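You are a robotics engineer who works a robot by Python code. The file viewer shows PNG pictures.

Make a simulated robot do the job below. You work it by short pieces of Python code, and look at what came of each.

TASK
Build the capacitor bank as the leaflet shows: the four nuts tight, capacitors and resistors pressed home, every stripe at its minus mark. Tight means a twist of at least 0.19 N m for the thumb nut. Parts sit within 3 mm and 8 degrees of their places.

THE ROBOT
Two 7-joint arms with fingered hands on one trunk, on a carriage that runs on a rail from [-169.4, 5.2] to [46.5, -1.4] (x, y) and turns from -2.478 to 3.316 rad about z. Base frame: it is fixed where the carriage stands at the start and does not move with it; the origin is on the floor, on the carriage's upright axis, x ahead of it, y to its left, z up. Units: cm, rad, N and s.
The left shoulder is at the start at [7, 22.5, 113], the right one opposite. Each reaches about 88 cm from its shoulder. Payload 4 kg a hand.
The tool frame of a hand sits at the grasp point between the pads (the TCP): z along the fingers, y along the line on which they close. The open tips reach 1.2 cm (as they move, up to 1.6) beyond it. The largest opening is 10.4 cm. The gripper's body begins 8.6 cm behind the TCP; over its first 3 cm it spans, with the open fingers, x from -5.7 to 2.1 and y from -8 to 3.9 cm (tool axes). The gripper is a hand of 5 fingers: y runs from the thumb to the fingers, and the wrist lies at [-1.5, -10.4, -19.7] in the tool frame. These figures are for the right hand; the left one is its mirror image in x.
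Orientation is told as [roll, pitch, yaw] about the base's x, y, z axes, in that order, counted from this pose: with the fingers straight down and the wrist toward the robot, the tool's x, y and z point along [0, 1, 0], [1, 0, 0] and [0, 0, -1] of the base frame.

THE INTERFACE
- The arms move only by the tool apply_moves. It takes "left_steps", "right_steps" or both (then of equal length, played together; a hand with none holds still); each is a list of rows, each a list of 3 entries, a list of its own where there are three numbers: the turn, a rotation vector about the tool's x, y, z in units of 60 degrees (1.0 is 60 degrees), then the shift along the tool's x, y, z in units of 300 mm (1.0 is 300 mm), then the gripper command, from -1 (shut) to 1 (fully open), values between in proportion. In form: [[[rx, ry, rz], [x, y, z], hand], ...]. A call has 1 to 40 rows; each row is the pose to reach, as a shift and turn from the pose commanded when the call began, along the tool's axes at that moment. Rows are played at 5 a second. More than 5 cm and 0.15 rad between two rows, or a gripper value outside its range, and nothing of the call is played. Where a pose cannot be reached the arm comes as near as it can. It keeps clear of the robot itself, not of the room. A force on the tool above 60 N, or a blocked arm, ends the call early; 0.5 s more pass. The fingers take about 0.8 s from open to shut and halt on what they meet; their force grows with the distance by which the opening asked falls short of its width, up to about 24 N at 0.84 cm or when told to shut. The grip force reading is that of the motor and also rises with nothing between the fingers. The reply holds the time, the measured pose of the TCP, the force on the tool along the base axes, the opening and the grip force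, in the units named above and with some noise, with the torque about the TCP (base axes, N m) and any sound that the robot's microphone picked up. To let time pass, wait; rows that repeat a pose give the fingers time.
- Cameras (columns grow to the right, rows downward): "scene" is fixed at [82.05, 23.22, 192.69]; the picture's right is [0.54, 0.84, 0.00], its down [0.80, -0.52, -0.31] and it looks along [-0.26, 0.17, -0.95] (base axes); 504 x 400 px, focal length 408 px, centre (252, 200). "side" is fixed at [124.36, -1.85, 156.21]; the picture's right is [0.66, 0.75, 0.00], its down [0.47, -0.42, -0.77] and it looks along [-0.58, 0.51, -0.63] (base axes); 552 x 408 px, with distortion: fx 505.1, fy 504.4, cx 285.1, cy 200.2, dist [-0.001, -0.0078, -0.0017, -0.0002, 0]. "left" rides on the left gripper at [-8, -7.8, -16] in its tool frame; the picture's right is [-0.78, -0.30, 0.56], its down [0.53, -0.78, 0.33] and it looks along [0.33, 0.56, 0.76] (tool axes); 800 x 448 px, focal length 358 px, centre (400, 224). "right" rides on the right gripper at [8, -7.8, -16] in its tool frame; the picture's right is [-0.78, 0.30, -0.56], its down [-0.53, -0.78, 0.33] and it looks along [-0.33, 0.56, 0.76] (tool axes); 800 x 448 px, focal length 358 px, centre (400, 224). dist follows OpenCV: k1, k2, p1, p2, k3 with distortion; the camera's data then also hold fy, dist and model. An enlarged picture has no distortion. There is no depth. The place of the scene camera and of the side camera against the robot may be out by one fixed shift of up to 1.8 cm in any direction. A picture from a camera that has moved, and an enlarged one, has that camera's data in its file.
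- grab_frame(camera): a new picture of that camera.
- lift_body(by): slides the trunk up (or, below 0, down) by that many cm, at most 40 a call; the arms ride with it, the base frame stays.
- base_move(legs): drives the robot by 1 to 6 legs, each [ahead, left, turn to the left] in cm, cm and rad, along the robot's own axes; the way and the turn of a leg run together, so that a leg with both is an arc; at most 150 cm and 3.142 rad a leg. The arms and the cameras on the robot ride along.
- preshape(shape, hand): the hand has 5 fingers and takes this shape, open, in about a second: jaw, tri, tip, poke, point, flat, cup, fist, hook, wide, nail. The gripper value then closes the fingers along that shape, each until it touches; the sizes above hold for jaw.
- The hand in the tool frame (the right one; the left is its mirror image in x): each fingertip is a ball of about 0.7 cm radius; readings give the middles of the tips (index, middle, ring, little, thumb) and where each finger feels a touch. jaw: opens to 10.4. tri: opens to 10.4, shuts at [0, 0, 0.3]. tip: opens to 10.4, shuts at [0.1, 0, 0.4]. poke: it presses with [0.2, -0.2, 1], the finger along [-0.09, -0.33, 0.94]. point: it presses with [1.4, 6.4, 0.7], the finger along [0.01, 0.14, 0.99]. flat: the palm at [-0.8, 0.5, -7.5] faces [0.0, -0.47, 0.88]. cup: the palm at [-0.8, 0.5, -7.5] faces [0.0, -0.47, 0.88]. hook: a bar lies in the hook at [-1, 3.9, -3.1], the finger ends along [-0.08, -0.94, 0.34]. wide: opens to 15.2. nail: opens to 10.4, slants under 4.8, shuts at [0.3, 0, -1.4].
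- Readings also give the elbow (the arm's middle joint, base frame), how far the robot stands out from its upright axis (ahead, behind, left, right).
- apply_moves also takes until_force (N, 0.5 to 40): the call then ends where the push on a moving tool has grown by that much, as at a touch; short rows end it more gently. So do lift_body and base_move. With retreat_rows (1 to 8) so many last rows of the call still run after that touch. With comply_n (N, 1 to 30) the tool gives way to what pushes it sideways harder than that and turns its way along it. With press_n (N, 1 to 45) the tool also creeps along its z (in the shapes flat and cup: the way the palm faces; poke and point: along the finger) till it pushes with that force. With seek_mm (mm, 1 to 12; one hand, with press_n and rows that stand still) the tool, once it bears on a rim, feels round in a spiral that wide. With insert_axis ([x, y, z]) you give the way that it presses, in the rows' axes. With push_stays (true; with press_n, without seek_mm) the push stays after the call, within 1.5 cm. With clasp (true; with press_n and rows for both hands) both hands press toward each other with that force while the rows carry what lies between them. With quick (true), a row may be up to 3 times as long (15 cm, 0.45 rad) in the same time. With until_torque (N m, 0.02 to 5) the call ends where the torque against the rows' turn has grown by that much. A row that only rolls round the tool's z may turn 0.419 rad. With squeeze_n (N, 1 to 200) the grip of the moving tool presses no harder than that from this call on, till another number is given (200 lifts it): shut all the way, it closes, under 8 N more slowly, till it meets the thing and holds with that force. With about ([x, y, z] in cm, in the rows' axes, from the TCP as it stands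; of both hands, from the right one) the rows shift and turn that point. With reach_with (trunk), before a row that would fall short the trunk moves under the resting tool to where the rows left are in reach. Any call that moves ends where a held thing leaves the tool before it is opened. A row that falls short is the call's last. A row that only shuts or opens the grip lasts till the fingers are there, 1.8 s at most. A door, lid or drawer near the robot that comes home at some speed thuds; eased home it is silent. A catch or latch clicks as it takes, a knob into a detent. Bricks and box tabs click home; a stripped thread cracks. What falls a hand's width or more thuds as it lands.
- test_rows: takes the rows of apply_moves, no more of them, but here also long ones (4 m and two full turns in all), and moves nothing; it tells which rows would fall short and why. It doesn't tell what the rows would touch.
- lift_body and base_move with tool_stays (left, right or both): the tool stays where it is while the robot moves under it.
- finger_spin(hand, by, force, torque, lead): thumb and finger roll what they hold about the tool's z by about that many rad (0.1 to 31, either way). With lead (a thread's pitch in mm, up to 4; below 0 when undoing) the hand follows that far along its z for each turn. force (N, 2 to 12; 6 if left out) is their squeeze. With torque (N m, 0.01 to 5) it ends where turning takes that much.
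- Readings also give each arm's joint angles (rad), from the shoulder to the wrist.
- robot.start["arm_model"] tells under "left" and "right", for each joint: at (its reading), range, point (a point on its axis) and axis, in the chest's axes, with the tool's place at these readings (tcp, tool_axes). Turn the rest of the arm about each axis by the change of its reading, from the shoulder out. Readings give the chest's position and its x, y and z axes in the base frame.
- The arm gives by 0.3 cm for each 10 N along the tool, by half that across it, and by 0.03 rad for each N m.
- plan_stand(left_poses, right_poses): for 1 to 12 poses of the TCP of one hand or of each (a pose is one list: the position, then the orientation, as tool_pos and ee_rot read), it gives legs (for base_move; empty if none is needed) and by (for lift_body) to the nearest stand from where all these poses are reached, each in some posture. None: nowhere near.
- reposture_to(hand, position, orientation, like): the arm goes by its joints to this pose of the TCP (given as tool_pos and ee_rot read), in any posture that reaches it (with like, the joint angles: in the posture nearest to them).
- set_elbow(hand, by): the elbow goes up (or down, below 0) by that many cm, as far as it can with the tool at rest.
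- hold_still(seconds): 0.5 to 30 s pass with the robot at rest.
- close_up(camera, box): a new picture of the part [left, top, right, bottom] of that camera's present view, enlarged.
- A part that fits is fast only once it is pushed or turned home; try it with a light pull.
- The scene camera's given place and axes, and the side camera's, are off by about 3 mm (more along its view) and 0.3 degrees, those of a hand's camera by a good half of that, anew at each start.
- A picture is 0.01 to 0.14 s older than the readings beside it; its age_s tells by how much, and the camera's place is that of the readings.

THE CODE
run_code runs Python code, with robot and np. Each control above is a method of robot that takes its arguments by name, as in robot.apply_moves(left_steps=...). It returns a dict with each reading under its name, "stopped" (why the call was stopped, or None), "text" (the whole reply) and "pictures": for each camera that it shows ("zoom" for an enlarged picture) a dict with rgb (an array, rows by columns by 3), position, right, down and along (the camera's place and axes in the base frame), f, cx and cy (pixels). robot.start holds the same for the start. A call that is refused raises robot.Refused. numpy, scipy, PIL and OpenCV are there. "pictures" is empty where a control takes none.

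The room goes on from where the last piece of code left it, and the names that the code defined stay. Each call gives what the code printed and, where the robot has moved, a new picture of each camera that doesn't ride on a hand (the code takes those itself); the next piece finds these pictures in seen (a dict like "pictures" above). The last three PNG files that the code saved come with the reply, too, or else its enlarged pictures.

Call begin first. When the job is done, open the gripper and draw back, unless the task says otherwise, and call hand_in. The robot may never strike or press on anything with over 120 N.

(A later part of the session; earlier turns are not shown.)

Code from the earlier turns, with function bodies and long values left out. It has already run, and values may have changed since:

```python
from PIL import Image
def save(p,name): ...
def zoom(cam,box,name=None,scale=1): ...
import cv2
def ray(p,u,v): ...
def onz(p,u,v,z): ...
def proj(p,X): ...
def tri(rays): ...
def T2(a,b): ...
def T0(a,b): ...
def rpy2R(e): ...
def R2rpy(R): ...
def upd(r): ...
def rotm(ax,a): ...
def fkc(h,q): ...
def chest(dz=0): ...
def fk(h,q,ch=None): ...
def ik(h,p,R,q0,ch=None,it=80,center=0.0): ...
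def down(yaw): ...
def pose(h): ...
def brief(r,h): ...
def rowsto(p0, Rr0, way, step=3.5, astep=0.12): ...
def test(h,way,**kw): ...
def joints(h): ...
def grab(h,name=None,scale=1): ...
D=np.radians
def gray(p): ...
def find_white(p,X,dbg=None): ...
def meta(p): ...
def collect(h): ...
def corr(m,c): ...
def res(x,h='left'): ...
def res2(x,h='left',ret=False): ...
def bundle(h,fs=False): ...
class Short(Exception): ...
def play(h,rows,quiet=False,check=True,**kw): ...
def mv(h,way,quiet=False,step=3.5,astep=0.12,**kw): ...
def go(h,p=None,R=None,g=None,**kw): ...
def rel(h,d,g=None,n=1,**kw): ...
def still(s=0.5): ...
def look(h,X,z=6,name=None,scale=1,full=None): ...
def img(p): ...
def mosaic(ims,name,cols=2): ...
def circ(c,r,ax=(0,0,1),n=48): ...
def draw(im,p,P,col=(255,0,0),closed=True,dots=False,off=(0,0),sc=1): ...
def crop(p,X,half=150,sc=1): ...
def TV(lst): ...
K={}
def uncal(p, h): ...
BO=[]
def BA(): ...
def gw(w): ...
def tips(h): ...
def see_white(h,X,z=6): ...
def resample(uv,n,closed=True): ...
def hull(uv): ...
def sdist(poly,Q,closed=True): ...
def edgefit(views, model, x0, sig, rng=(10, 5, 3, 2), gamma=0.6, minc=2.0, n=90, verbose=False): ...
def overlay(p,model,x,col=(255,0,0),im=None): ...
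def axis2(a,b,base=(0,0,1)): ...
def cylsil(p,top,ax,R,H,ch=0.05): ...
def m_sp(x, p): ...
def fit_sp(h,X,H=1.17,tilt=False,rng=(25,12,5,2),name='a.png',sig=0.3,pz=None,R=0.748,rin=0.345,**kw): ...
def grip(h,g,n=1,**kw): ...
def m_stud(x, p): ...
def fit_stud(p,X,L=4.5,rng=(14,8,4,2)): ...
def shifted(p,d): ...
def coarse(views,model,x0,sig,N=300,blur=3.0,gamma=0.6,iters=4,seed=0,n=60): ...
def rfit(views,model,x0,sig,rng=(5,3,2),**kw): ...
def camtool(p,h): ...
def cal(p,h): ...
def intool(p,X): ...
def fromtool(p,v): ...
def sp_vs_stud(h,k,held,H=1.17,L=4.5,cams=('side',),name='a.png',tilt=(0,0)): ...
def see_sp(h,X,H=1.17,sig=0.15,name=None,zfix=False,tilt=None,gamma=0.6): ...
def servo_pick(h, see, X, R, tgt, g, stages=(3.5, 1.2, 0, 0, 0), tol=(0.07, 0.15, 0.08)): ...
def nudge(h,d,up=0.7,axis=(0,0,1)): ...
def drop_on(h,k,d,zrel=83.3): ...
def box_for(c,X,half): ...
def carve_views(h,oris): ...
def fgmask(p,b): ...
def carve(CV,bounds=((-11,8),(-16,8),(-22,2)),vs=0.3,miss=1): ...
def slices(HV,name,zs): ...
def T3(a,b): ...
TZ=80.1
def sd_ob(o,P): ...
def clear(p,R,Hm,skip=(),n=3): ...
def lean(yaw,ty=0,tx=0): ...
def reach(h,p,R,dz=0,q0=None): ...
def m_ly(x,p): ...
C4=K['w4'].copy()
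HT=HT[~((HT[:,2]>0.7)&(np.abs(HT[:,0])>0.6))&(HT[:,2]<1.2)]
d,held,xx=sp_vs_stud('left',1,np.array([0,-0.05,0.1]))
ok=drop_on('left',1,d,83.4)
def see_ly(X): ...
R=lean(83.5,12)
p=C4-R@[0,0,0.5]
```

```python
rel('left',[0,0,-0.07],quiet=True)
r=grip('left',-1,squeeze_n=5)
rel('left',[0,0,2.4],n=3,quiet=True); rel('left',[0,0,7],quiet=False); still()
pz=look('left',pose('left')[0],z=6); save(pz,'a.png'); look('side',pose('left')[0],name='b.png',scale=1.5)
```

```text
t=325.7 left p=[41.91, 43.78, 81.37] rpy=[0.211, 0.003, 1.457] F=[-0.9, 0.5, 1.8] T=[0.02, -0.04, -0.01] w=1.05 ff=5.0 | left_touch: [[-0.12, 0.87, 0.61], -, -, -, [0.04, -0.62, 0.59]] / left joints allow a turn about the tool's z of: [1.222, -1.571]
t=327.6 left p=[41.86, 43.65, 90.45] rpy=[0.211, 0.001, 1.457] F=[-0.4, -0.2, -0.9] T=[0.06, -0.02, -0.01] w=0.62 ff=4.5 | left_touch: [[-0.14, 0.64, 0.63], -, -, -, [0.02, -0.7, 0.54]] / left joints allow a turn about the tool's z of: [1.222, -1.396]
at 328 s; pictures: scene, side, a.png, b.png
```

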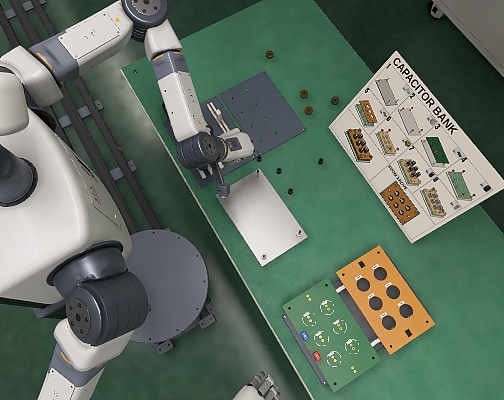

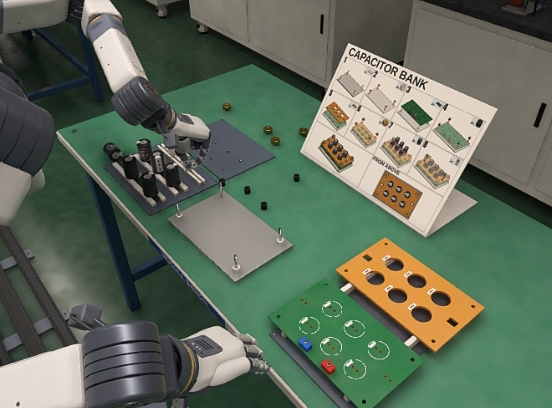

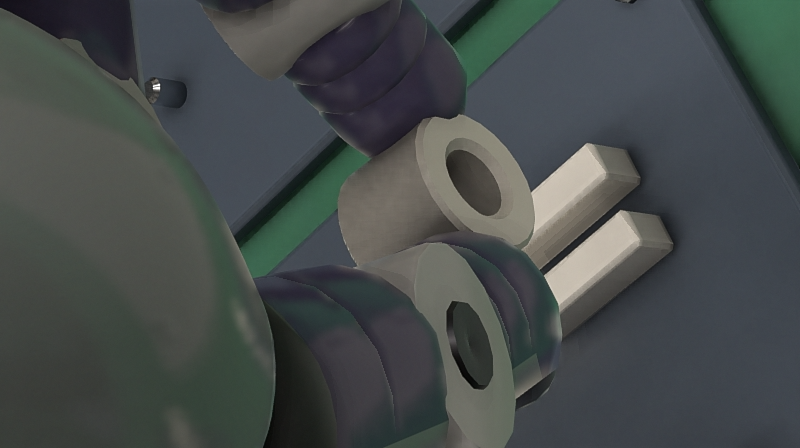

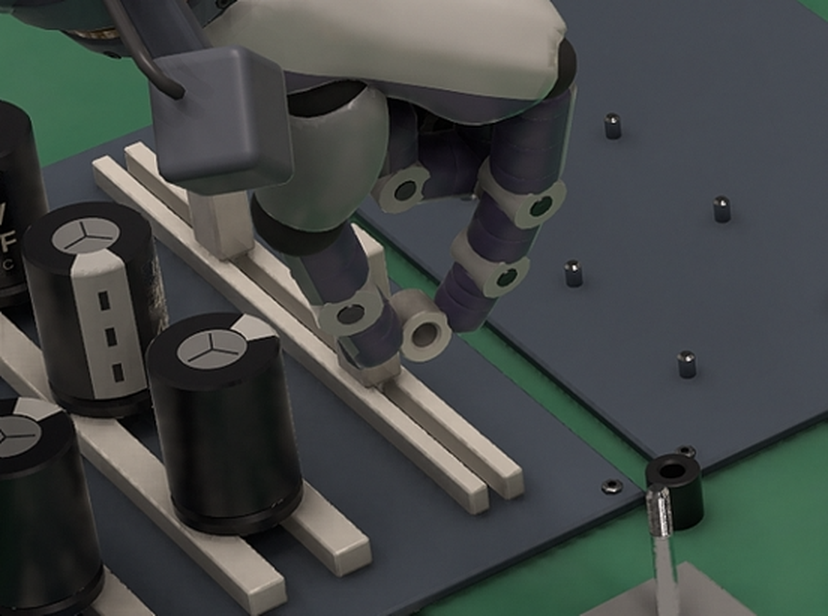

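```python
R=lean(72,-45); Cn=np.array([62,57.5,81.0]); p=Cn-R@[0,0,0.75]
print(clear(p,R,HT),reach('left',p,R))
go('left',[60,54,93],lean(72,-10),quiet=True)
go('left',p+[0,0,6],R,quiet=True); go('left',p+[0,0,1.2],R); joints('left'); still()
look('side',Cn+[0,0,2],name='b.png',scale=1.5); pz=look('left',pose('left')[0],z=4,name='a.png')
```

```text
[(0.37, 'table', [5.8, -1.0, -4.3]), (2.31, 'b1', [1.3, -4.3, -4.0]), (2.67, 'b2', [5.8, -5.8, -9.1])] (0.43, array([ 0.75,  0.03, -1.07,  0.97,  1.13, -0.5 ,  0.45]))
t=332.4 left p=[61.46, 57.6, 82.95] rpy=[-0.775, 0.001, 1.261] F=[-0.4, 0.8, 0.3] T=[0.01, -0.02, 0.02] w=0.62 ff=5.2 | left_touch: [[-0.17, 0.7, 0.64], -, -, -, [-0.04, -0.68, 0.53]] / left joints allow a turn about the tool's z of: [0.0, 0.0]
left q [ 1.11   0.096 -1.78   1.019  1.379 -0.168  0.916] margin [1.86 0.5  0.79 0.98 1.48 1.84 2.09] elbow [20.36, 35.88, 109.84] chest z 125.54
at 333 s; pictures: scene, side, b.png, a.png
```

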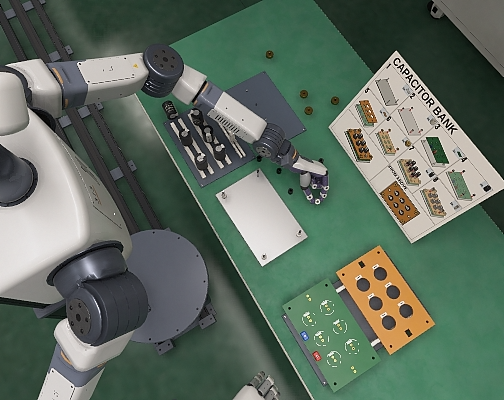

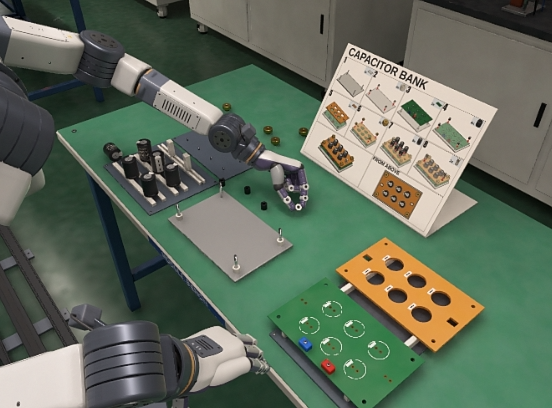

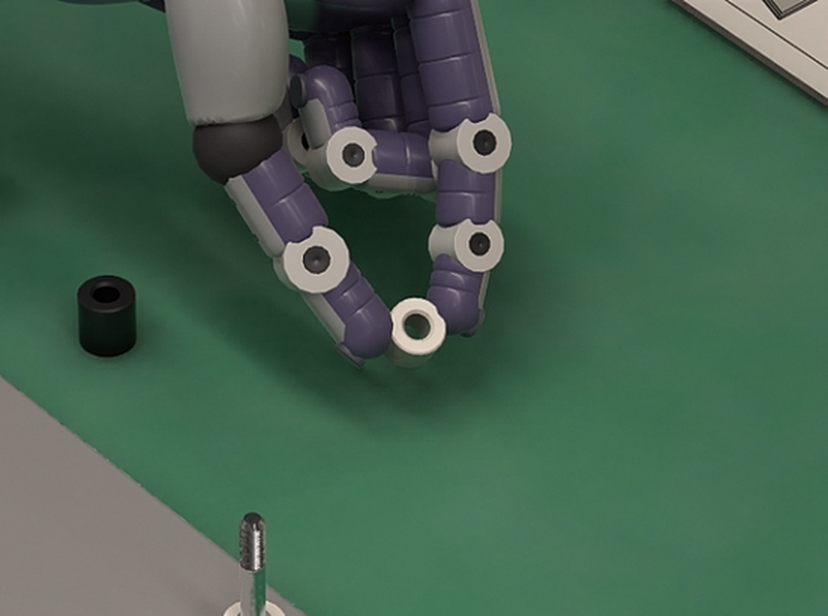

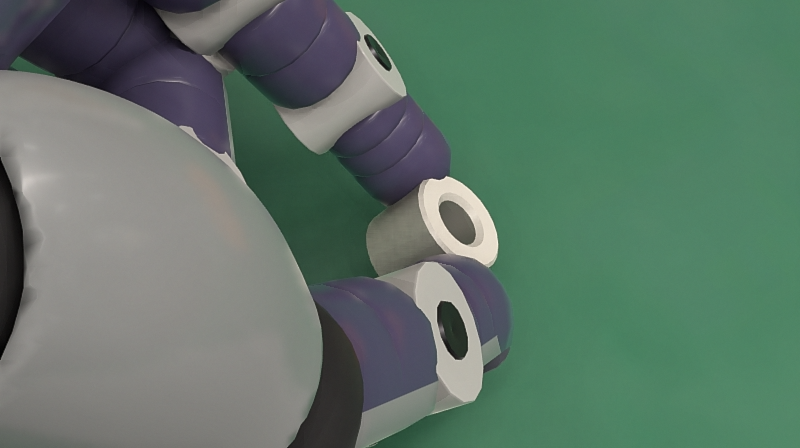

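```python
pz=look('left',pose('left')[0],z=6); pS=crop(look('side',pose('left')[0]),pose('left')[0],100,2)
ax0=np.array([np.sin(D(72))*np.sin(D(33)),-np.cos(D(72))*np.sin(D(33)),np.cos(D(33))])
c0=fromtool(pz,[-0.05,0,0.7])+ax0*0.585
xx,q=rfit([pz,pS],m_sp,np.r_[c0,ax0[0]/ax0[2],ax0[1]/ax0[2],0.748,1.17,0.345],[0.15,0.15,0.15,0.15,0.15,1e-4,1e-4,1e-4]); ax=axis2(*xx[3:5]); print(xx,q,np.degrees(np.arccos(ax[2])))
cz=(xx[:3]-ax*0.585)[2]; low=cz-0.585*ax[2]-0.75*np.sqrt(1-ax[2]**2); print('low',low)
mosaic([overlay(p_,m_sp,xx) for p_ in(pz,pS)],'a.png')
if np.degrees(np.arccos(ax[2]))<42:
    rel('left',[0,0,-(low-TZ-0.4)],quiet=True)
    r=rel('left',[0,0,-0.45],n=6,until_force=2.5)
    grip('left',gw(2.8)); rel('left',[0,0,6]); still()
    look('side',Cn+[0,0,2],name='b.png',scale=1.5)
```

```text
[62.38  57.299 82.77   0.673 -0.183  0.748  1.17   0.345] [0.34 0.67] 34.90000330197197
low 81.38139577961026
t=335.0 left p=[61.53, 57.61, 81.53] rpy=[-0.775, 0.0, 1.261] F=[-1.3, 1.2, 0.9] T=[0.02, 0.01, -0.05] w=0.62 ff=5.2 | left_touch: [[-0.08, 0.68, 0.6], -, -, -, [-0.02, -0.74, 0.59]] / left joints allow a turn about the tool's z of: [0.0, 0.0]
t=336.3 left p=[61.53, 57.6, 81.48] rpy=[-0.775, 0.001, 1.262] F=[-0.2, 0.3, -0.3] T=[0.01, 0.0, 0.0] w=2.99 ff=0.1 | left joints allow a turn about the tool's z of: [0.0, 0.0]
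t=337.2 left p=[61.36, 57.73, 87.4] rpy=[-0.775, 0.001, 1.262] F=[0.5, -0.1, -0.4] T=[-0.04, 0.0, -0.03] w=3.00 ff=0.1 | left joints allow a turn about the tool's z of: [0.0, -1.571]
at 338 s; pictures: scene, side, a.png, b.png
```

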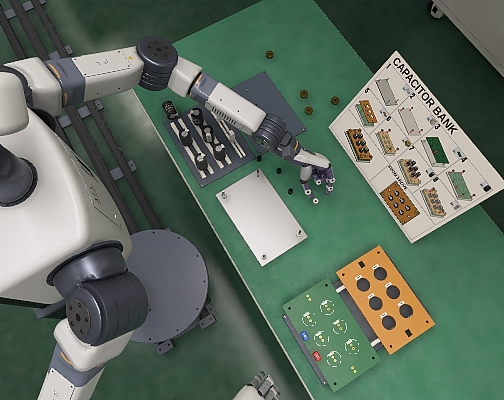

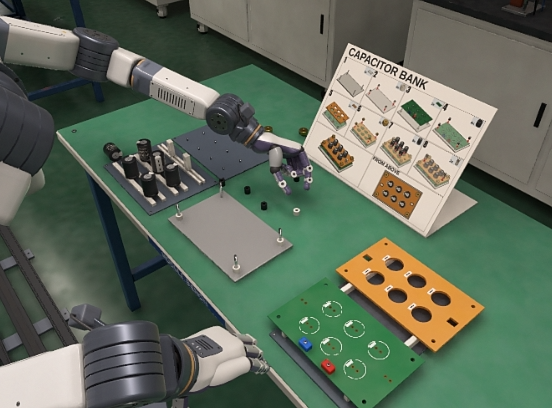

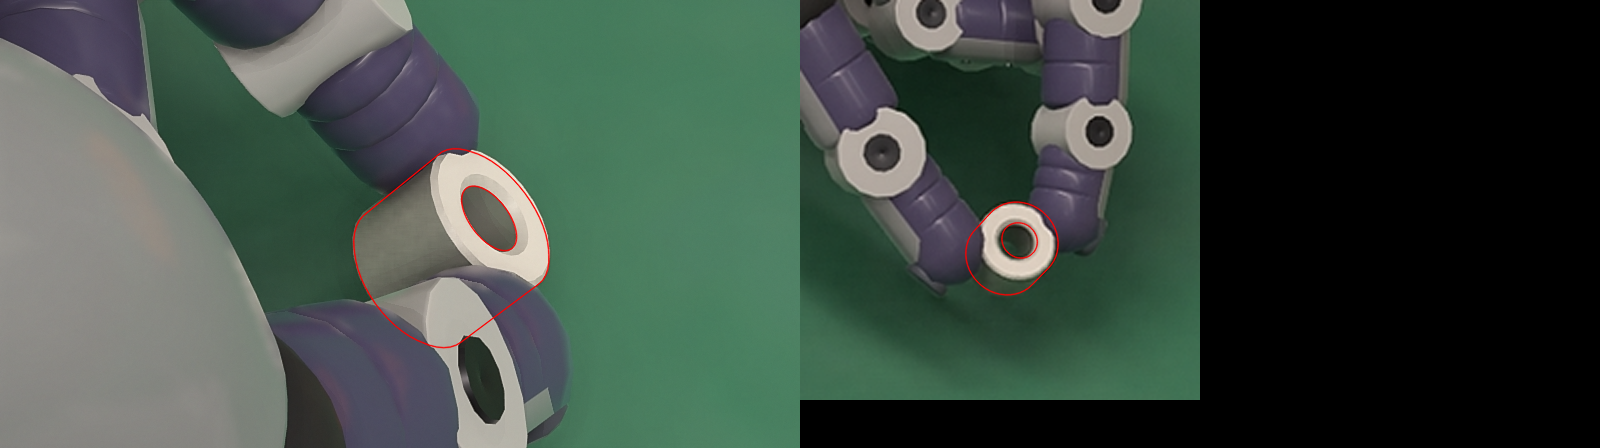

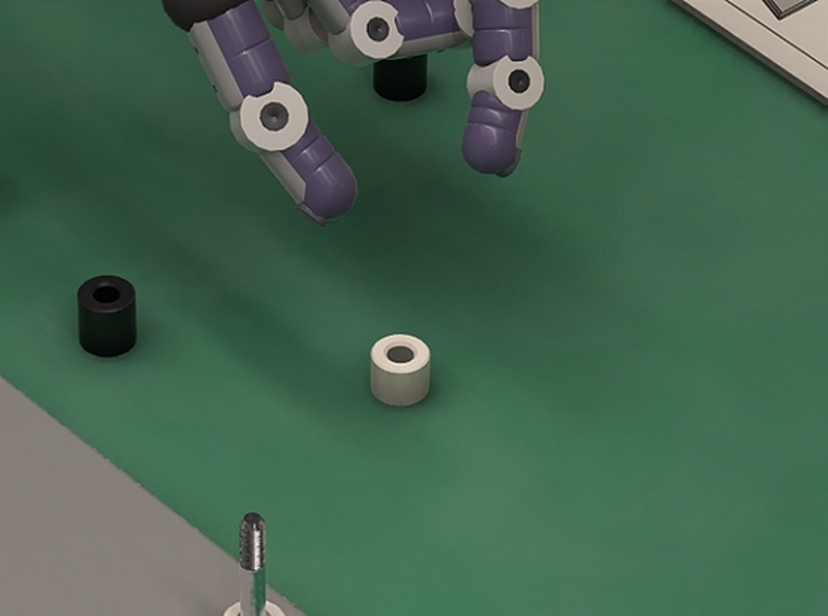

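```python
pS=look('side',Cn+[0,0,2]); X=onz(pS,400/1.5,353/1.5,81.26); print(X)
go('left',[58,55,92],lean(65,-10),quiet=True); go('left',[X[0],X[1],89],down(D(40)),gw(3.0)); joints('left')
xx,pz=servo_pick('left',lambda X:see_sp('left',X,name='a.png'),X,down(D(40)),[-0.03,-0.08,0.1],gw(3.0))
r=grip('left',-1,squeeze_n=5)
rel('left',[0,0,2.4],n=3,quiet=True); rel('left',[0,0,7],quiet=False)
R=lean(40,0)
go('left',[*K['s2t'][:2],90.5],R,quiet=True); rel('left',[0,0,-1.8]); still(); joints('left')
d,held,xx=sp_vs_stud('left',2,np.array([0,-0.1,0.15]))
```

```text
[61.549 57.402 81.26 ]
t=340.6 left p=[61.58, 57.51, 89.1] rpy=[-0.003, -0.001, 0.696] F=[-0.4, -0.4, 1.0] T=[0.01, -0.01, 0.01] w=3.08 ff=0.0 | left joints allow a turn about the tool's z of: [0.873, -1.222]
left q [ 1.356 -0.04  -1.787  1.108  1.175 -0.689  0.482] margin [1.61 0.36 0.78 1.07 1.69 1.32 2.52] elbow [24.9, 38.77, 117.86] chest z 125.47
 stage 0 X [61.601 57.373 81.188  0.    -0.   ] [0.94 0.13] err [ 0.024 -0.088  3.459]
 stage 1 X [61.64  57.365 81.279  0.     0.   ] [0.91 0.15] err [0.008 0.079 1.212]
 stage 2 X [61.569 57.356 81.353 -0.    -0.   ] [0.93 0.22] err [-0.005 -0.035  0.087]
 stage 3 X [61.558 57.332 81.253  0.    -0.   ] [0.92 0.19] err [-0.026 -0.045 -0.042]
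t=346.6 left p=[61.6, 57.49, 81.19] rpy=[-0.005, 0.0, 0.695] F=[0.9, 0.1, -0.8] T=[-0.02, -0.04, -0.02] w=0.80 ff=3.9 | left_touch: [[0.15, 0.97, 0.4], -, -, -, [0.11, -0.53, 0.31]] / left joints allow a turn about the tool's z of: [0.698, -0.873]
t=348.5 left p=[61.5, 57.44, 90.74] rpy=[-0.004, -0.001, 0.698] F=[-0.4, 0.4, 0.1] T=[-0.03, -0.02, 0.02] w=0.91 ff=2.9 | left_touch: [[0.05, 0.81, 0.35], -, -, -, [0.13, -0.64, 0.3]] / left joints allow a turn about the tool's z of: [0.873, -1.222]
t=350.8 left p=[46.24, 47.58, 88.53] rpy=[0.004, 0.003, 0.698] F=[0.0, 0.0, 0.1] T=[-0.06, -0.02, -0.03] w=0.70 ff=2.9 | left_touch: [[0.11, 0.79, 0.4], -, -, -, [0.12, -0.63, 0.4]] / left joints allow a turn about the tool's z of: [3.316, -2.443]
left q [ 1.155  0.506 -1.604  1.841  0.782 -0.902  0.646] margin [1.81 0.91 0.96 0.67 2.08 1.11 2.36] elbow [6.91, 33.83, 113.01] chest z 125.5
stud [46.084 47.675 85.308] [0.47 0.46]
stud [46.08  47.653 85.308] [0.63 0.33]
spacer [46.464 47.53  88.408  0.02   0.009] [0.44 0.26] bottom-stud [ 0.29  -0.119  1.93 ] held [0.098 0.077 0.164]
at 351 s; pictures: scene, side, a.png
```

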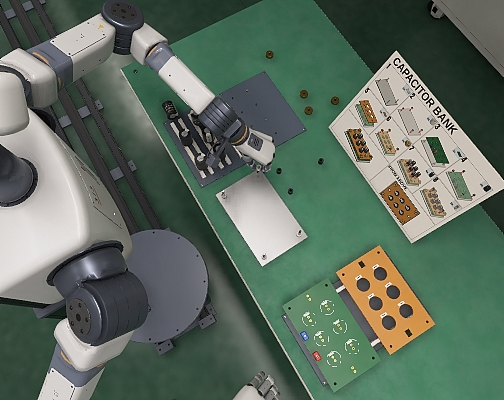

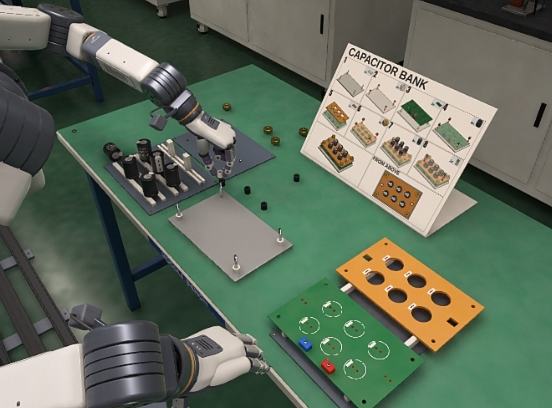

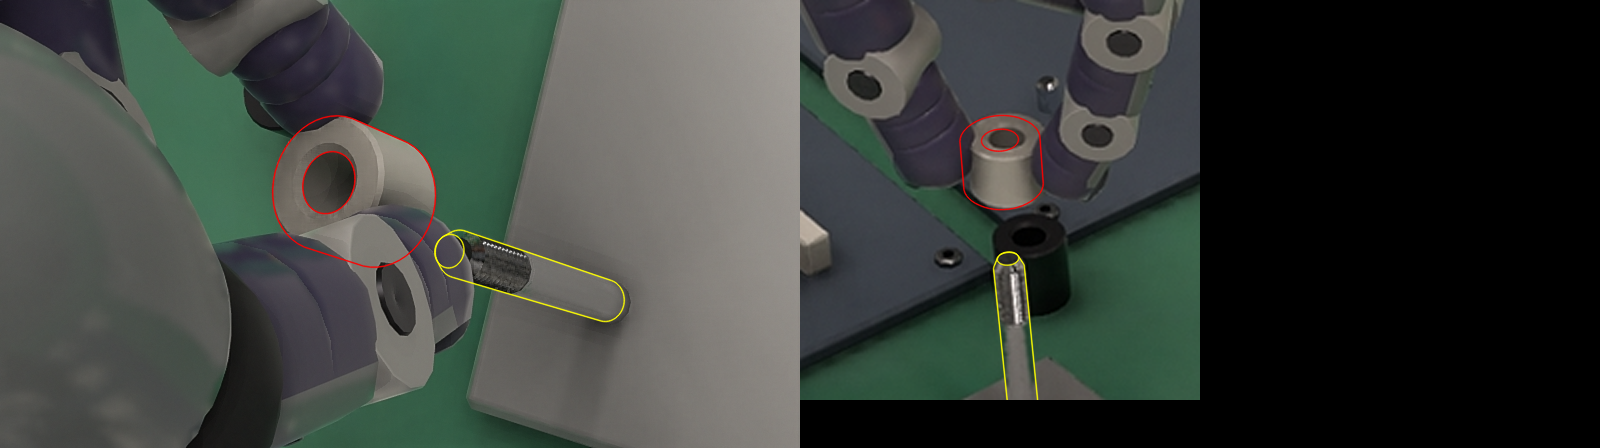

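```python
nudge('left',[-d[0],-d[1]-0.05,0.25])
d,held,xx=sp_vs_stud('left',2,held,tilt=xx[3:5],name='b.png')
if np.hypot(d[0],d[1])<0.12:
    ok=drop_on('left',2,d,83.4); print(ok)
    mosaic([img(look('left',K['s2t']-[0,0,2],z=5)),img(look('side',K['s2t']))],'a.png')
```

```text
stud [46.07  47.694 85.308] [0.71 0.34]
stud [46.085 47.655 85.308] [0.6 0.3]
spacer [46.118 47.877 88.768  0.032  0.006] [0.72 0.29] bottom-stud [-0.071  0.23   2.29 ] held [0.142 0.033 0.088]
at 353 s; pictures: scene, side, b.png
```

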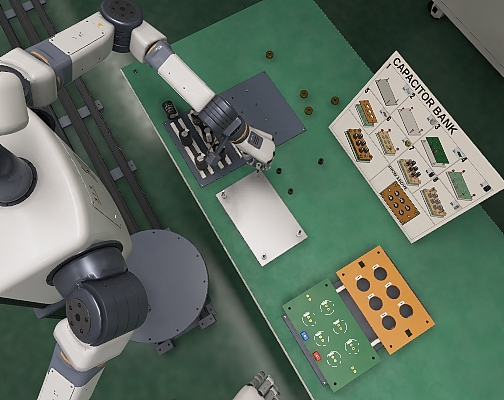

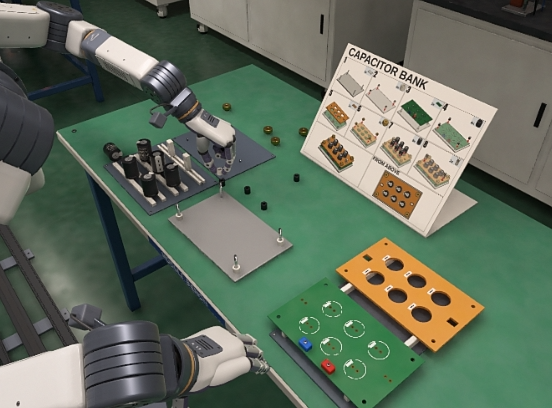

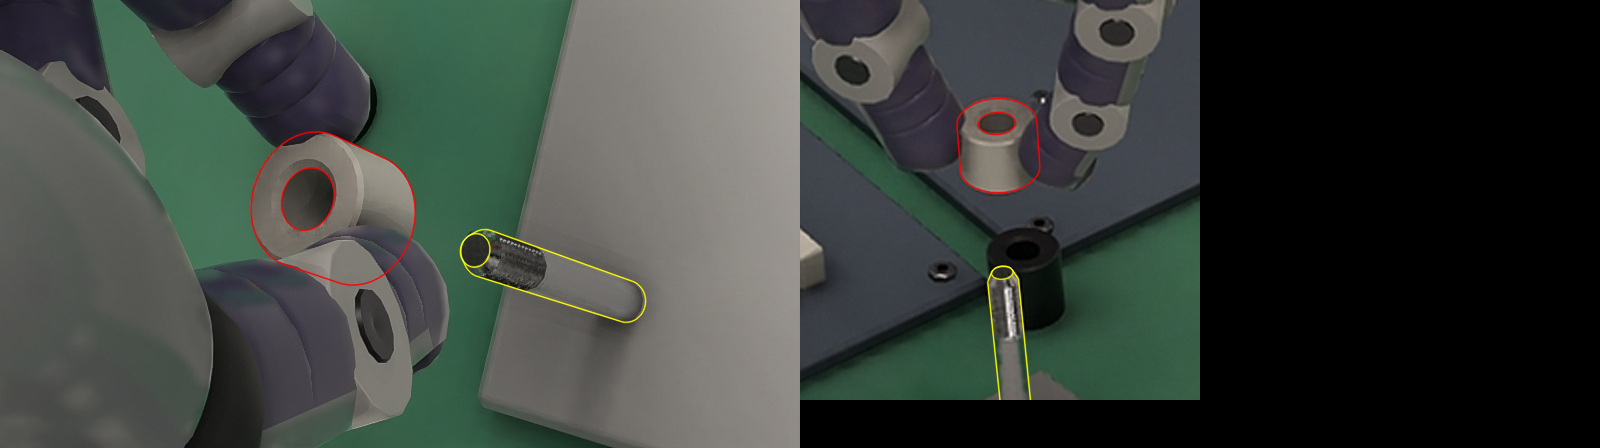

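```python
def align_drop(h,k,d,held,xx,zrel=83.4,H=1.17,L=4.5):
    for i in range(4):
        if np.hypot(d[0],d[1])<0.11: break
        nudge(h,[-d[0]*0.85,-d[1]*0.85,2.2-d[2]])
        d,held,xx=sp_vs_stud(h,k,held,H=H,L=L,tilt=xx[3:5],name='b.png')
    else: return False
    ok=drop_on(h,k,d,zrel); print(ok)
    mosaic([img(look(h,K['s%dt'%k]-[0,0,2],z=5)),img(look('side',K['s%dt'%k]))],'a.png'); return ok
align_drop('left',2,d,held,xx)
```

```text
stud [46.085 47.549 85.308] [0.72 0.37]
stud [46.083 47.652 85.308] [0.65 0.28]
spacer [46.265 47.587 88.704  0.008 -0.002] [0.69 0.29] bottom-stud [ 0.104 -0.05   2.227] held [0.166 0.075 0.187]
stud [46.09  47.607 85.308] [0.72 0.41]
stud [46.085 47.653 85.308] [0.63 0.31]
spacer [46.255 47.69  88.675  0.038  0.04 ] [0.63 0.4 ] bottom-stud [0.059 0.004 2.199] held [0.137 0.206 0.282]
t=361.3 left p=[45.95, 47.49, 83.26] rpy=[0.005, 0.002, 0.696] F=[0.3, -0.7, -0.2] T=[0.0, -0.02, 0.0] w=0.75 ff=3.0 | left_touch: [[0.07, 0.77, 0.44], -, -, -, [0.07, -0.65, 0.36]] / left joints allow a turn about the tool's z of: [3.142, -1.745]
True
at 365 s; pictures: scene, side, b.png, a.png
```

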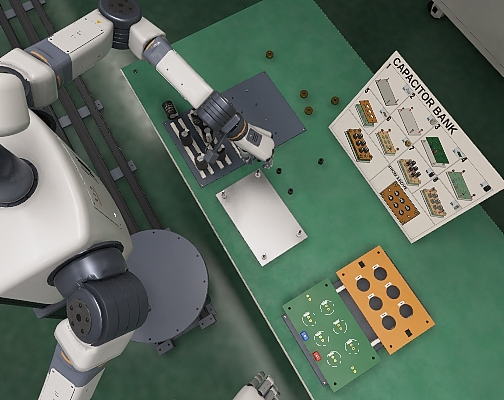

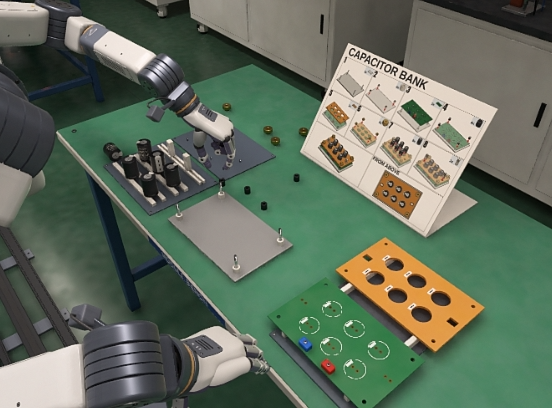

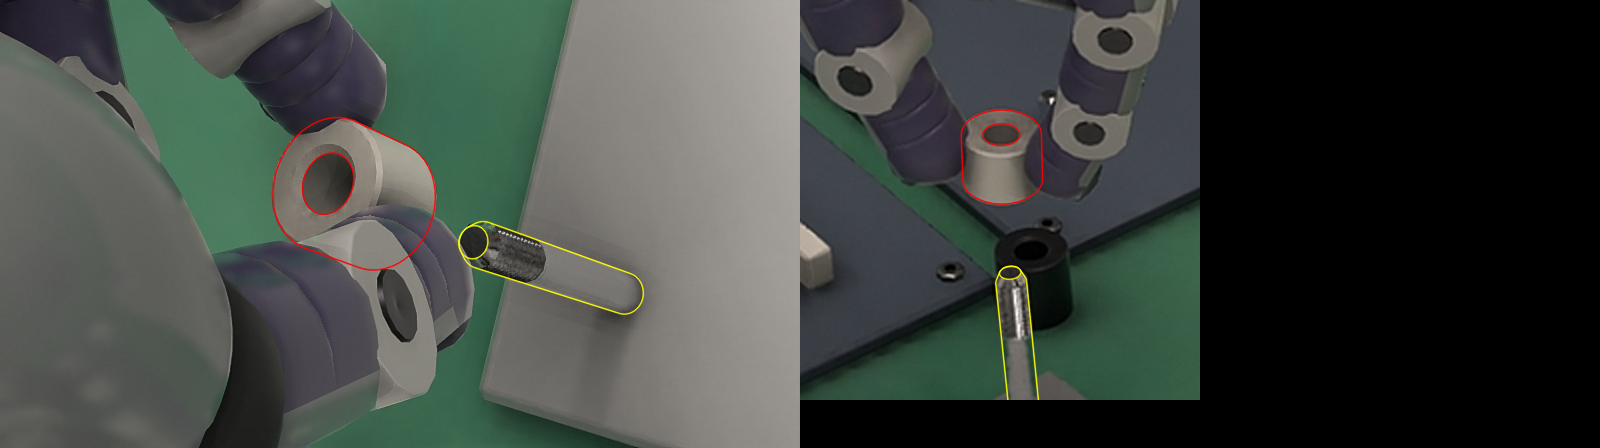

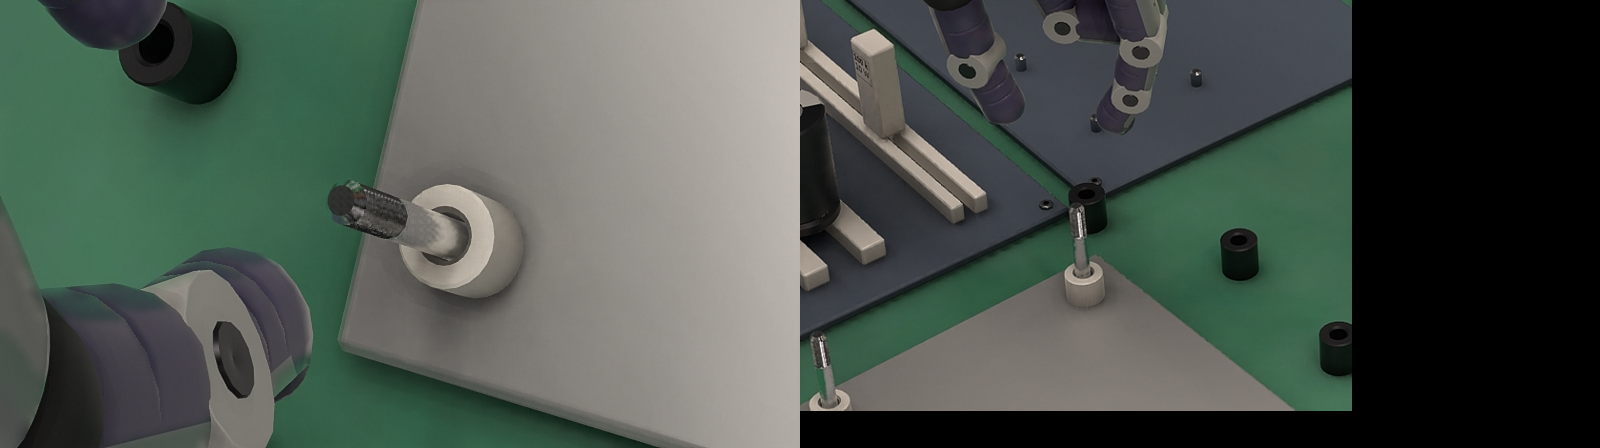

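```python
go('left',[35,45,100],down(D(50)),quiet=True)
gs=cal(zoom('side',[262,268,432,408],'a.png',2),'side'); gc=cal(zoom('scene',[275,272,395,398],'b.png',2),'scene')
os_=cal(zoom('side',[328,230,492,358],'c.png',2),'side')
```

```text
at 366 s; pictures: scene, side, a.png, b.png, c.png
```

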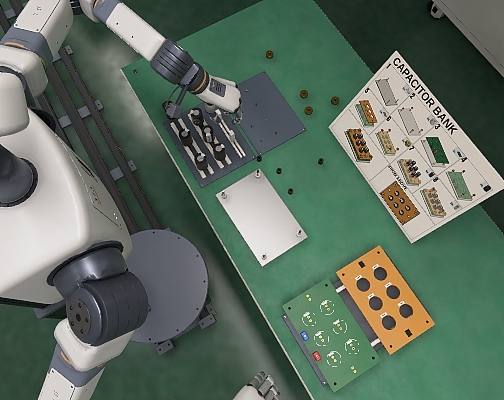

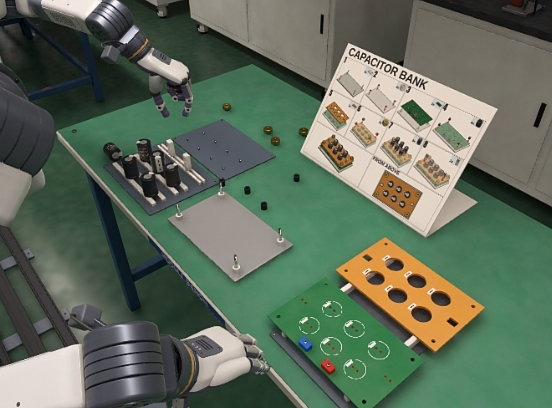

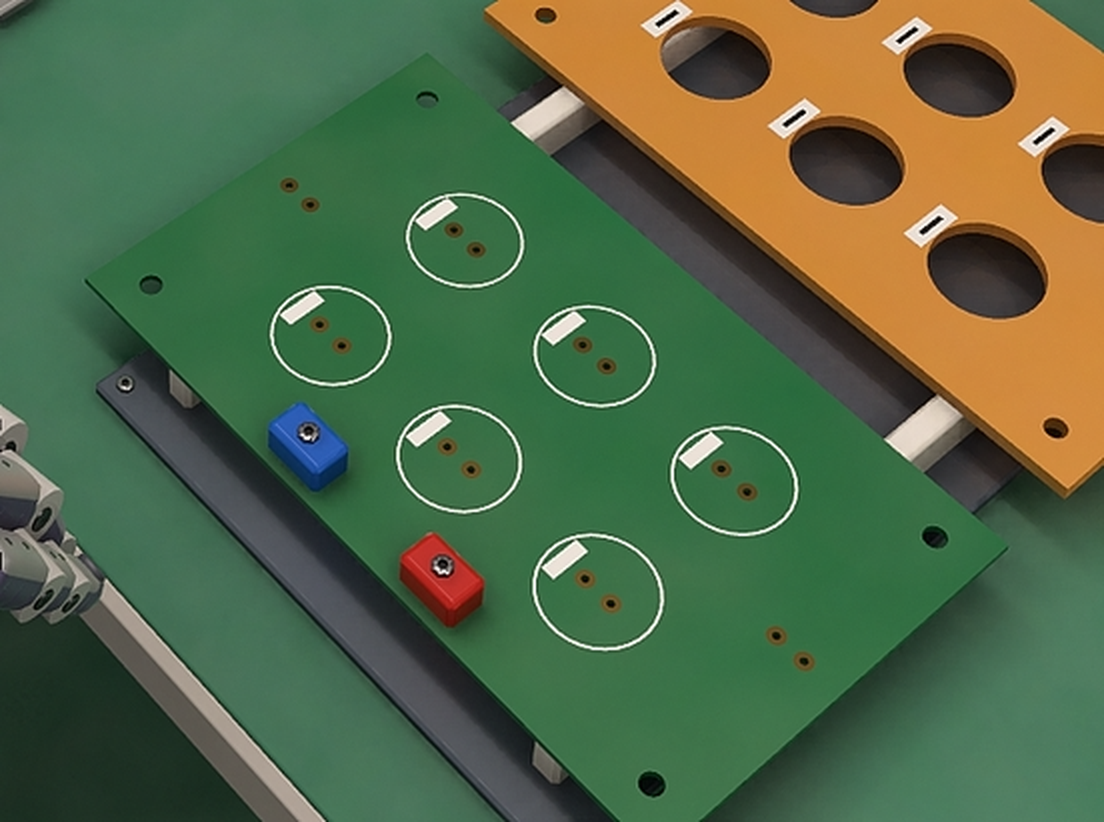

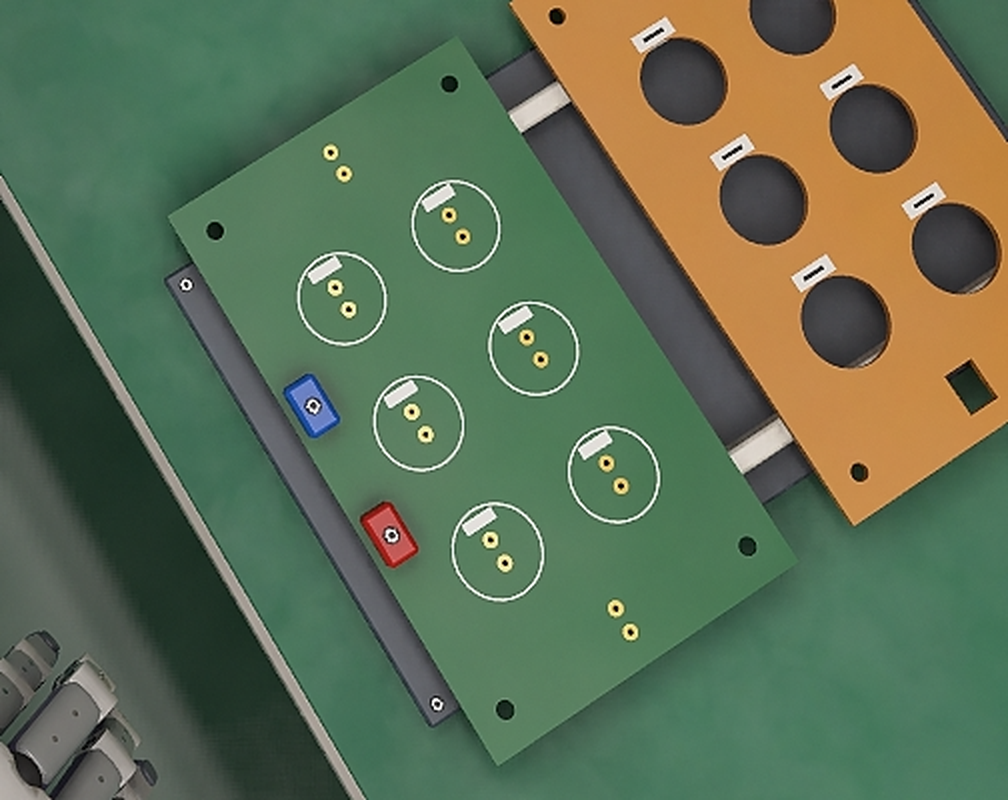

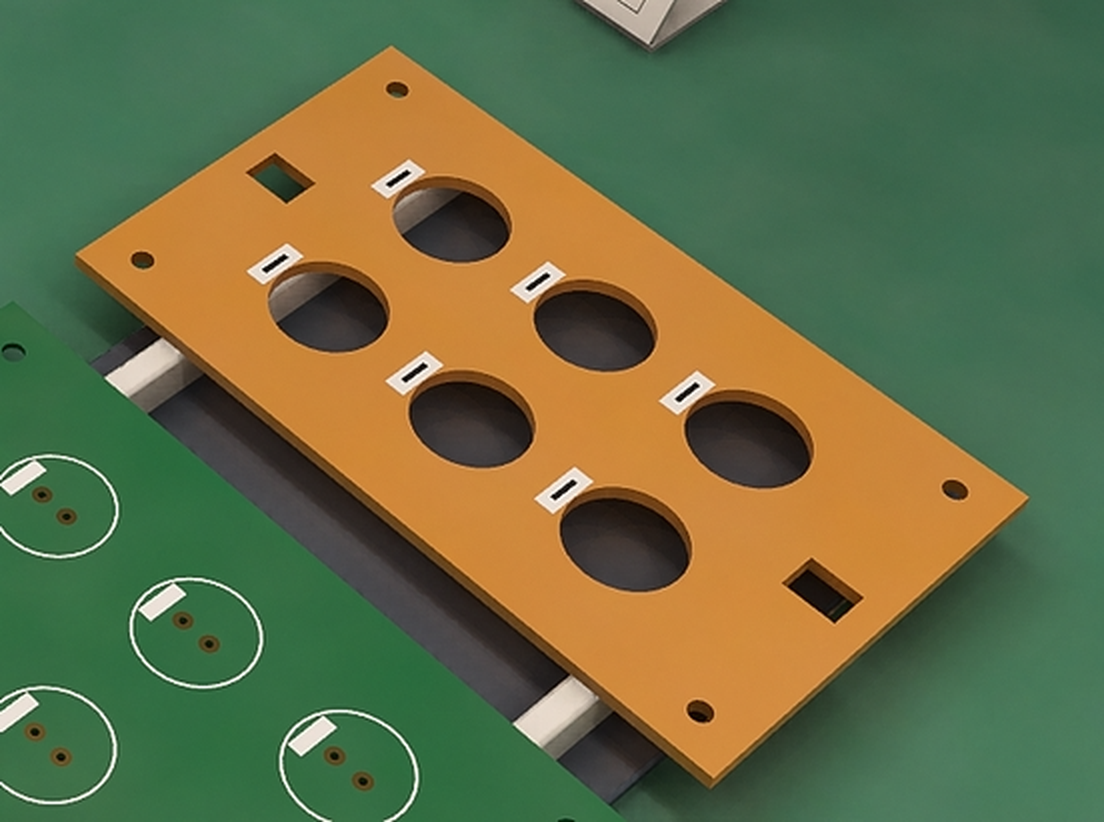

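```python
oc=cal(zoom('scene',[275,235,445,400]),'scene')
GP={'gh1':((151,285),(215,231)),'gh2':((427,100),(449,84)),'gh3':((935,537),(747,546)),'gh4':((652,784),(505,709)),
'gc1':((85,281),(168,217)),'gc2':((427,53),(457,37)),'gc3':((1008,548),(797,561)),
'pRa':((289,185),(331,152)),'pRb':((310,204),(344,174)),'pRc':((776,636),(616,608)),'pRd':((804,661),(631,632)),
'p1a':((320,324),(335,287)),'p1b':((342,345),(349,309)),'p2a':((447,446),(412,412)),'p2b':((471,469),(426,434)),'p3a':((585,579),(490,540)),'p3b':((611,603),(505,563)),
'p4a':((454,230),(449,215)),'p4b':((476,250),(463,236)),'p5a':((583,345),(527,337)),'p5b':((606,366),(541,359)),'p6a':((721,469),(606,463)),'p6b':((747,491),(621,486)),
'blue':((309,431),(313,405)),'red':((443,565),(392,535)),'standscrew':((125,383),(186,285))}
for k,(a,b) in GP.items():
    K[k],e=TV([(gs,a[0]/2,a[1]/2),(gc,b[0]/2,b[1]/2)]); print(k,K[k],e)
OP={'oh1':((142,260),(423,191)),'oh2':((397,89),(594,85)),'oh3':((955,489),(830,421)),'oh4':((700,711),(654,540)),
'oc1':((76,254),(387,181)),'oc2':((391,45),(599,49)),'oc3':((1029,497),(869,433)),'oc4':((711,779),(650,582)),
'o1':((328,307),(520,241)),'o2':((472,419),(581,331)),'o3':((626,539),(643,425)),'o4':((452,219),(603,188)),'o5':((595,325),(664,277)),'o6':((749,439),(728,369))}
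for k,(a,b) in OP.items():
    K[k],e=TV([(os_,a[0]/2,a[1]/2),(oc,b[0]/2,b[1]/2)]); print(k,K[k],e)
```

```text
gh1 [82.174 34.151 82.553] [0. 0.]
gh2 [82.533 45.704 82.57 ] [0.01 0.01]
gh3 [103.46   45.051  82.56 ] [0.01 0.01]
gh4 [103.088  33.517  82.479] [0.02 0.02]
gc1 [80.655 32.828 82.412] [0.03 0.03]
gc2 [81.136 47.107 82.628] [0. 0.]
gc3 [104.995  46.407  82.406] [0.02 0.02]
pRa [82.141 39.959 82.572] [0.01 0.01]
pRb [83.16  39.897 82.631] [0. 0.]
pRc [102.483  39.318  82.514] [0.01 0.01]
pRd [103.489  39.28   82.557] [0. 0.]
p1a [86.637 37.026 82.551] [0.01 0.01]
p1b [87.64  37.    82.562] [0. 0.]
p2a [92.236 36.829 82.598] [0. 0.]
p2b [93.221 36.819 82.554] [0. 0.]
p3a [97.813 36.643 82.547] [0.01 0.01]
p3b [98.809 36.631 82.562] [0.01 0.01]
p4a [86.829 42.592 82.568] [0.01 0.01]
p4b [87.809 42.583 82.531] [0. 0.]
p5a [92.413 42.436 82.542] [0. 0.]
p5b [93.393 42.394 82.557] [0.01 0.01]
p6a [97.986 42.23  82.545] [0.01 0.01]
p6b [98.985 42.197 82.606] [0. 0.]
blue [89.809 33.532 83.844] [0.02 0.02]
red [95.416 33.352 83.839] [0. 0.]
standscrew [83.304 32.117 80.641] [0. 0.]
oh1 [82.656 51.129 82.798] [0.01 0.01]
oh2 [83.073 62.633 82.931] [0. 0.]
oh3 [103.992  61.986  82.895] [0.01 0.01]
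oh4 [103.628  50.425  82.855] [0.01 0.01]
oc1 [81.15  49.792 82.798] [0.01 0.01]
oc2 [81.6   64.138 82.887] [0.02 0.02]
oc3 [105.553  63.302  82.92 ] [0.01 0.01]
oc4 [105.091  48.935  82.858] [0.03 0.03]
o1 [87.672 53.942 82.807] [0.01 0.01]
o2 [93.244 53.809 82.757] [0.01 0.01]
o3 [98.845 53.571 82.826] [0.03 0.03]
o4 [87.853 59.527 82.854] [0. 0.]
o5 [93.42  59.338 82.837] [0.02 0.02]
o6 [99.027 59.172 82.822] [0.01 0.01]
at 366 s; pictures: 697_zoom.png
```

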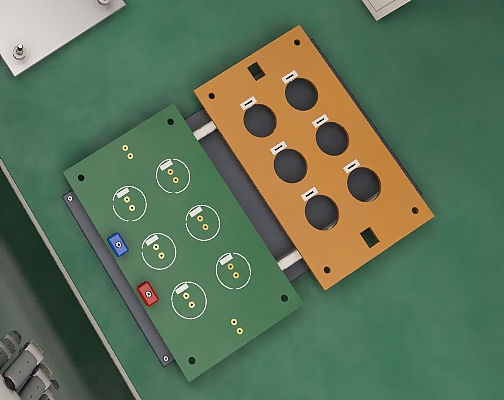

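```python
PPC=50
def rect(p,X,half,ex=(1,0,0),ey=(0,1,0),ppc=PPC):
    n=int(half*ppc); t=np.arange(-n,n+1)/ppc; gx,gy=np.meshgrid(t,t)
    P=np.array(X)+gx[...,None]*np.array(ex)+gy[...,None]*np.array(ey); uv=proj(p,P)-0.5
    H,W_=p['rgb'].shape[:2]; ok=(uv[...,0]>=0)&(uv[...,1]>=0)&(uv[...,0]<W_-1)&(uv[...,1]<H-1)
    return cv2.remap(img(p),uv[...,0].astype(np.float32),uv[...,1].astype(np.float32),cv2.INTER_CUBIC),ok
def tmpl(kind,ppc=PPC):
    R_={'pad':0.42,'hole':0.55}[kind]; n=int(R_*ppc); t=np.arange(-n,n+1)/ppc; r=np.hypot(*np.meshgrid(t,t))
    s=lambda a:np.clip((a-r)*ppc+0.5,0,1)
    T=s(0.3)-1.2*s(0.13) if kind=='pad' else -s(0.36)
    return cv2.GaussianBlur(T.astype(np.float32),(0,0),1.5),n
def feat(p,X,kind='pad',search=0.4,ex=(1,0,0),ey=(0,1,0),ch=None):
    T,n=tmpl(kind); im,ok=rect(p,X,search+n/PPC,ex,ey)
    if ok.mean()<0.98: return None,0,None
    im=im.astype(np.float32); g=im[...,0] if kind=='pad' else im.mean(2)
    if ch is not None: g=ch(im)
    Rm=cv2.matchTemplate(g,T,cv2.TM_CCOEFF_NORMED); j,i=np.unravel_index(Rm.argmax(),Rm.shape)
    if not(0<i<Rm.shape[1]-1 and 0<j<Rm.shape[0]-1): return None,0,None
    sub=lambda a,b,c:0.5*(a-c)/(a-2*b+c)
    c=(Rm.shape[0]-1)/2; Y=np.array(X)+(i+sub(*Rm[j,i-1:i+2])-c)/PPC*np.array(ex)+(j+sub(*Rm[j-1:j+2,i])-c)/PPC*np.array(ey)
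    return proj(p,Y),float(Rm[j,i]),Y
PADS={}
for i,(x_,y_) in enumerate([(-5.6,-2.8),(0,-2.8),(5.6,-2.8),(-5.6,2.8),(0,2.8),(5.6,2.8)]): PADS['p%da'%(i+1)]=(x_-0.5,y_); PADS['p%db'%(i+1)]=(x_+0.5,y_)
PADS.update(pRa=(-10.7,0),pRb=(-9.7,0),pRc=(9.7,0),pRd=(10.7,0))
HOLES={1:(-10.5,-5.8),2:(-10.5,5.8),3:(10.5,5.8),4:(10.5,-5.8)}
def rigid2(A,B):
    A=np.array(A,float);B=np.array(B,float); a=A-A.mean(0);b=B-B.mean(0); th=np.arctan2((a[:,0]*b[:,1]-a[:,1]*b[:,0]).sum(),(a*b).sum())
    R2=np.array([[np.cos(th),-np.sin(th)],[np.sin(th),np.cos(th)]]); t=B.mean(0)-R2@A.mean(0); return t,th,np.abs(A@R2.T+t-B).max()
print(rigid2([PADS[k] for k in PADS],[K[k][:2] for k in PADS]))
def collect_pads(h,zs=(2.5,),centres=((88,40),(98,40))):
    full=grab(h); n=0; seen_=set()
    for c in centres:
        X=np.array([*c,82.55]); u,v=proj(full,X)
        if not(0<u<800 and 0<v<448): continue
        pz=look(h,X,z=zs[0],full=full)
        for k in ('p1a','p3b','p4a','p6b','pRa','pRd','p2a','p5b'):
            if k in seen_: continue
            uv,s,Y=feat(pz,K[k],'pad',0.45)
            if s>0.75: BO.append((h,uncal(pz,h),k,uv,0.02)); n+=1; seen_.add(k)
    return n,pz
go('right',[92,28,100],down(D(105)),quiet=True)
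go('right',[98,44,98],down(D(110)));still(); joints('right')
n,pz=collect_pads('right'); print(n); save(pz,'a.png'); grab('right','b.png',1.5)
print([ (b[2],np.round(onz(cal(b[1],'right'),*b[3],K[b[2]][2])-K[b[2]],2)) for b in BO if b[0]=='right'])
```

```text
(array([92.815, 39.615]), np.float64(-0.03187104507602177), np.float64(0.040219765950610054))
t=369.0 right p=[97.77, 43.67, 98.08] rpy=[0.0, -0.005, 1.914] F=[0.0, -0.3, -0.2] T=[0.03, 0.01, 0.0] w=10.39 ff=0.0 | right joints allow a turn about the tool's z of: [3.142, -2.618]
right q [-0.264  1.1    0.504  1.695  1.417 -1.223 -0.473] margin [0.89 1.47 2.06 0.82 1.45 0.78 2.53] elbow [97.31, 3.45, 110.95] chest z 125.4
8
[('p1a', array([-0.21, -0.08,  0.  ])), ('p4a', array([-0.22, -0.04,  0.  ])), ('pRa', array([-0.23, -0.07,  0.  ])), ('p2a', array([-0.19, -0.05,  0.  ])), ('p5b', array([-0.18, -0.05,  0.  ])), ('p3b', array([-0.16, -0.05,  0.  ])), ('p6b', array([-0.19, -0.03,  0.  ])), ('pRd', array([-0.16, -0.04,  0.  ]))]
at 369 s; pictures: scene, side, a.png, b.png
```

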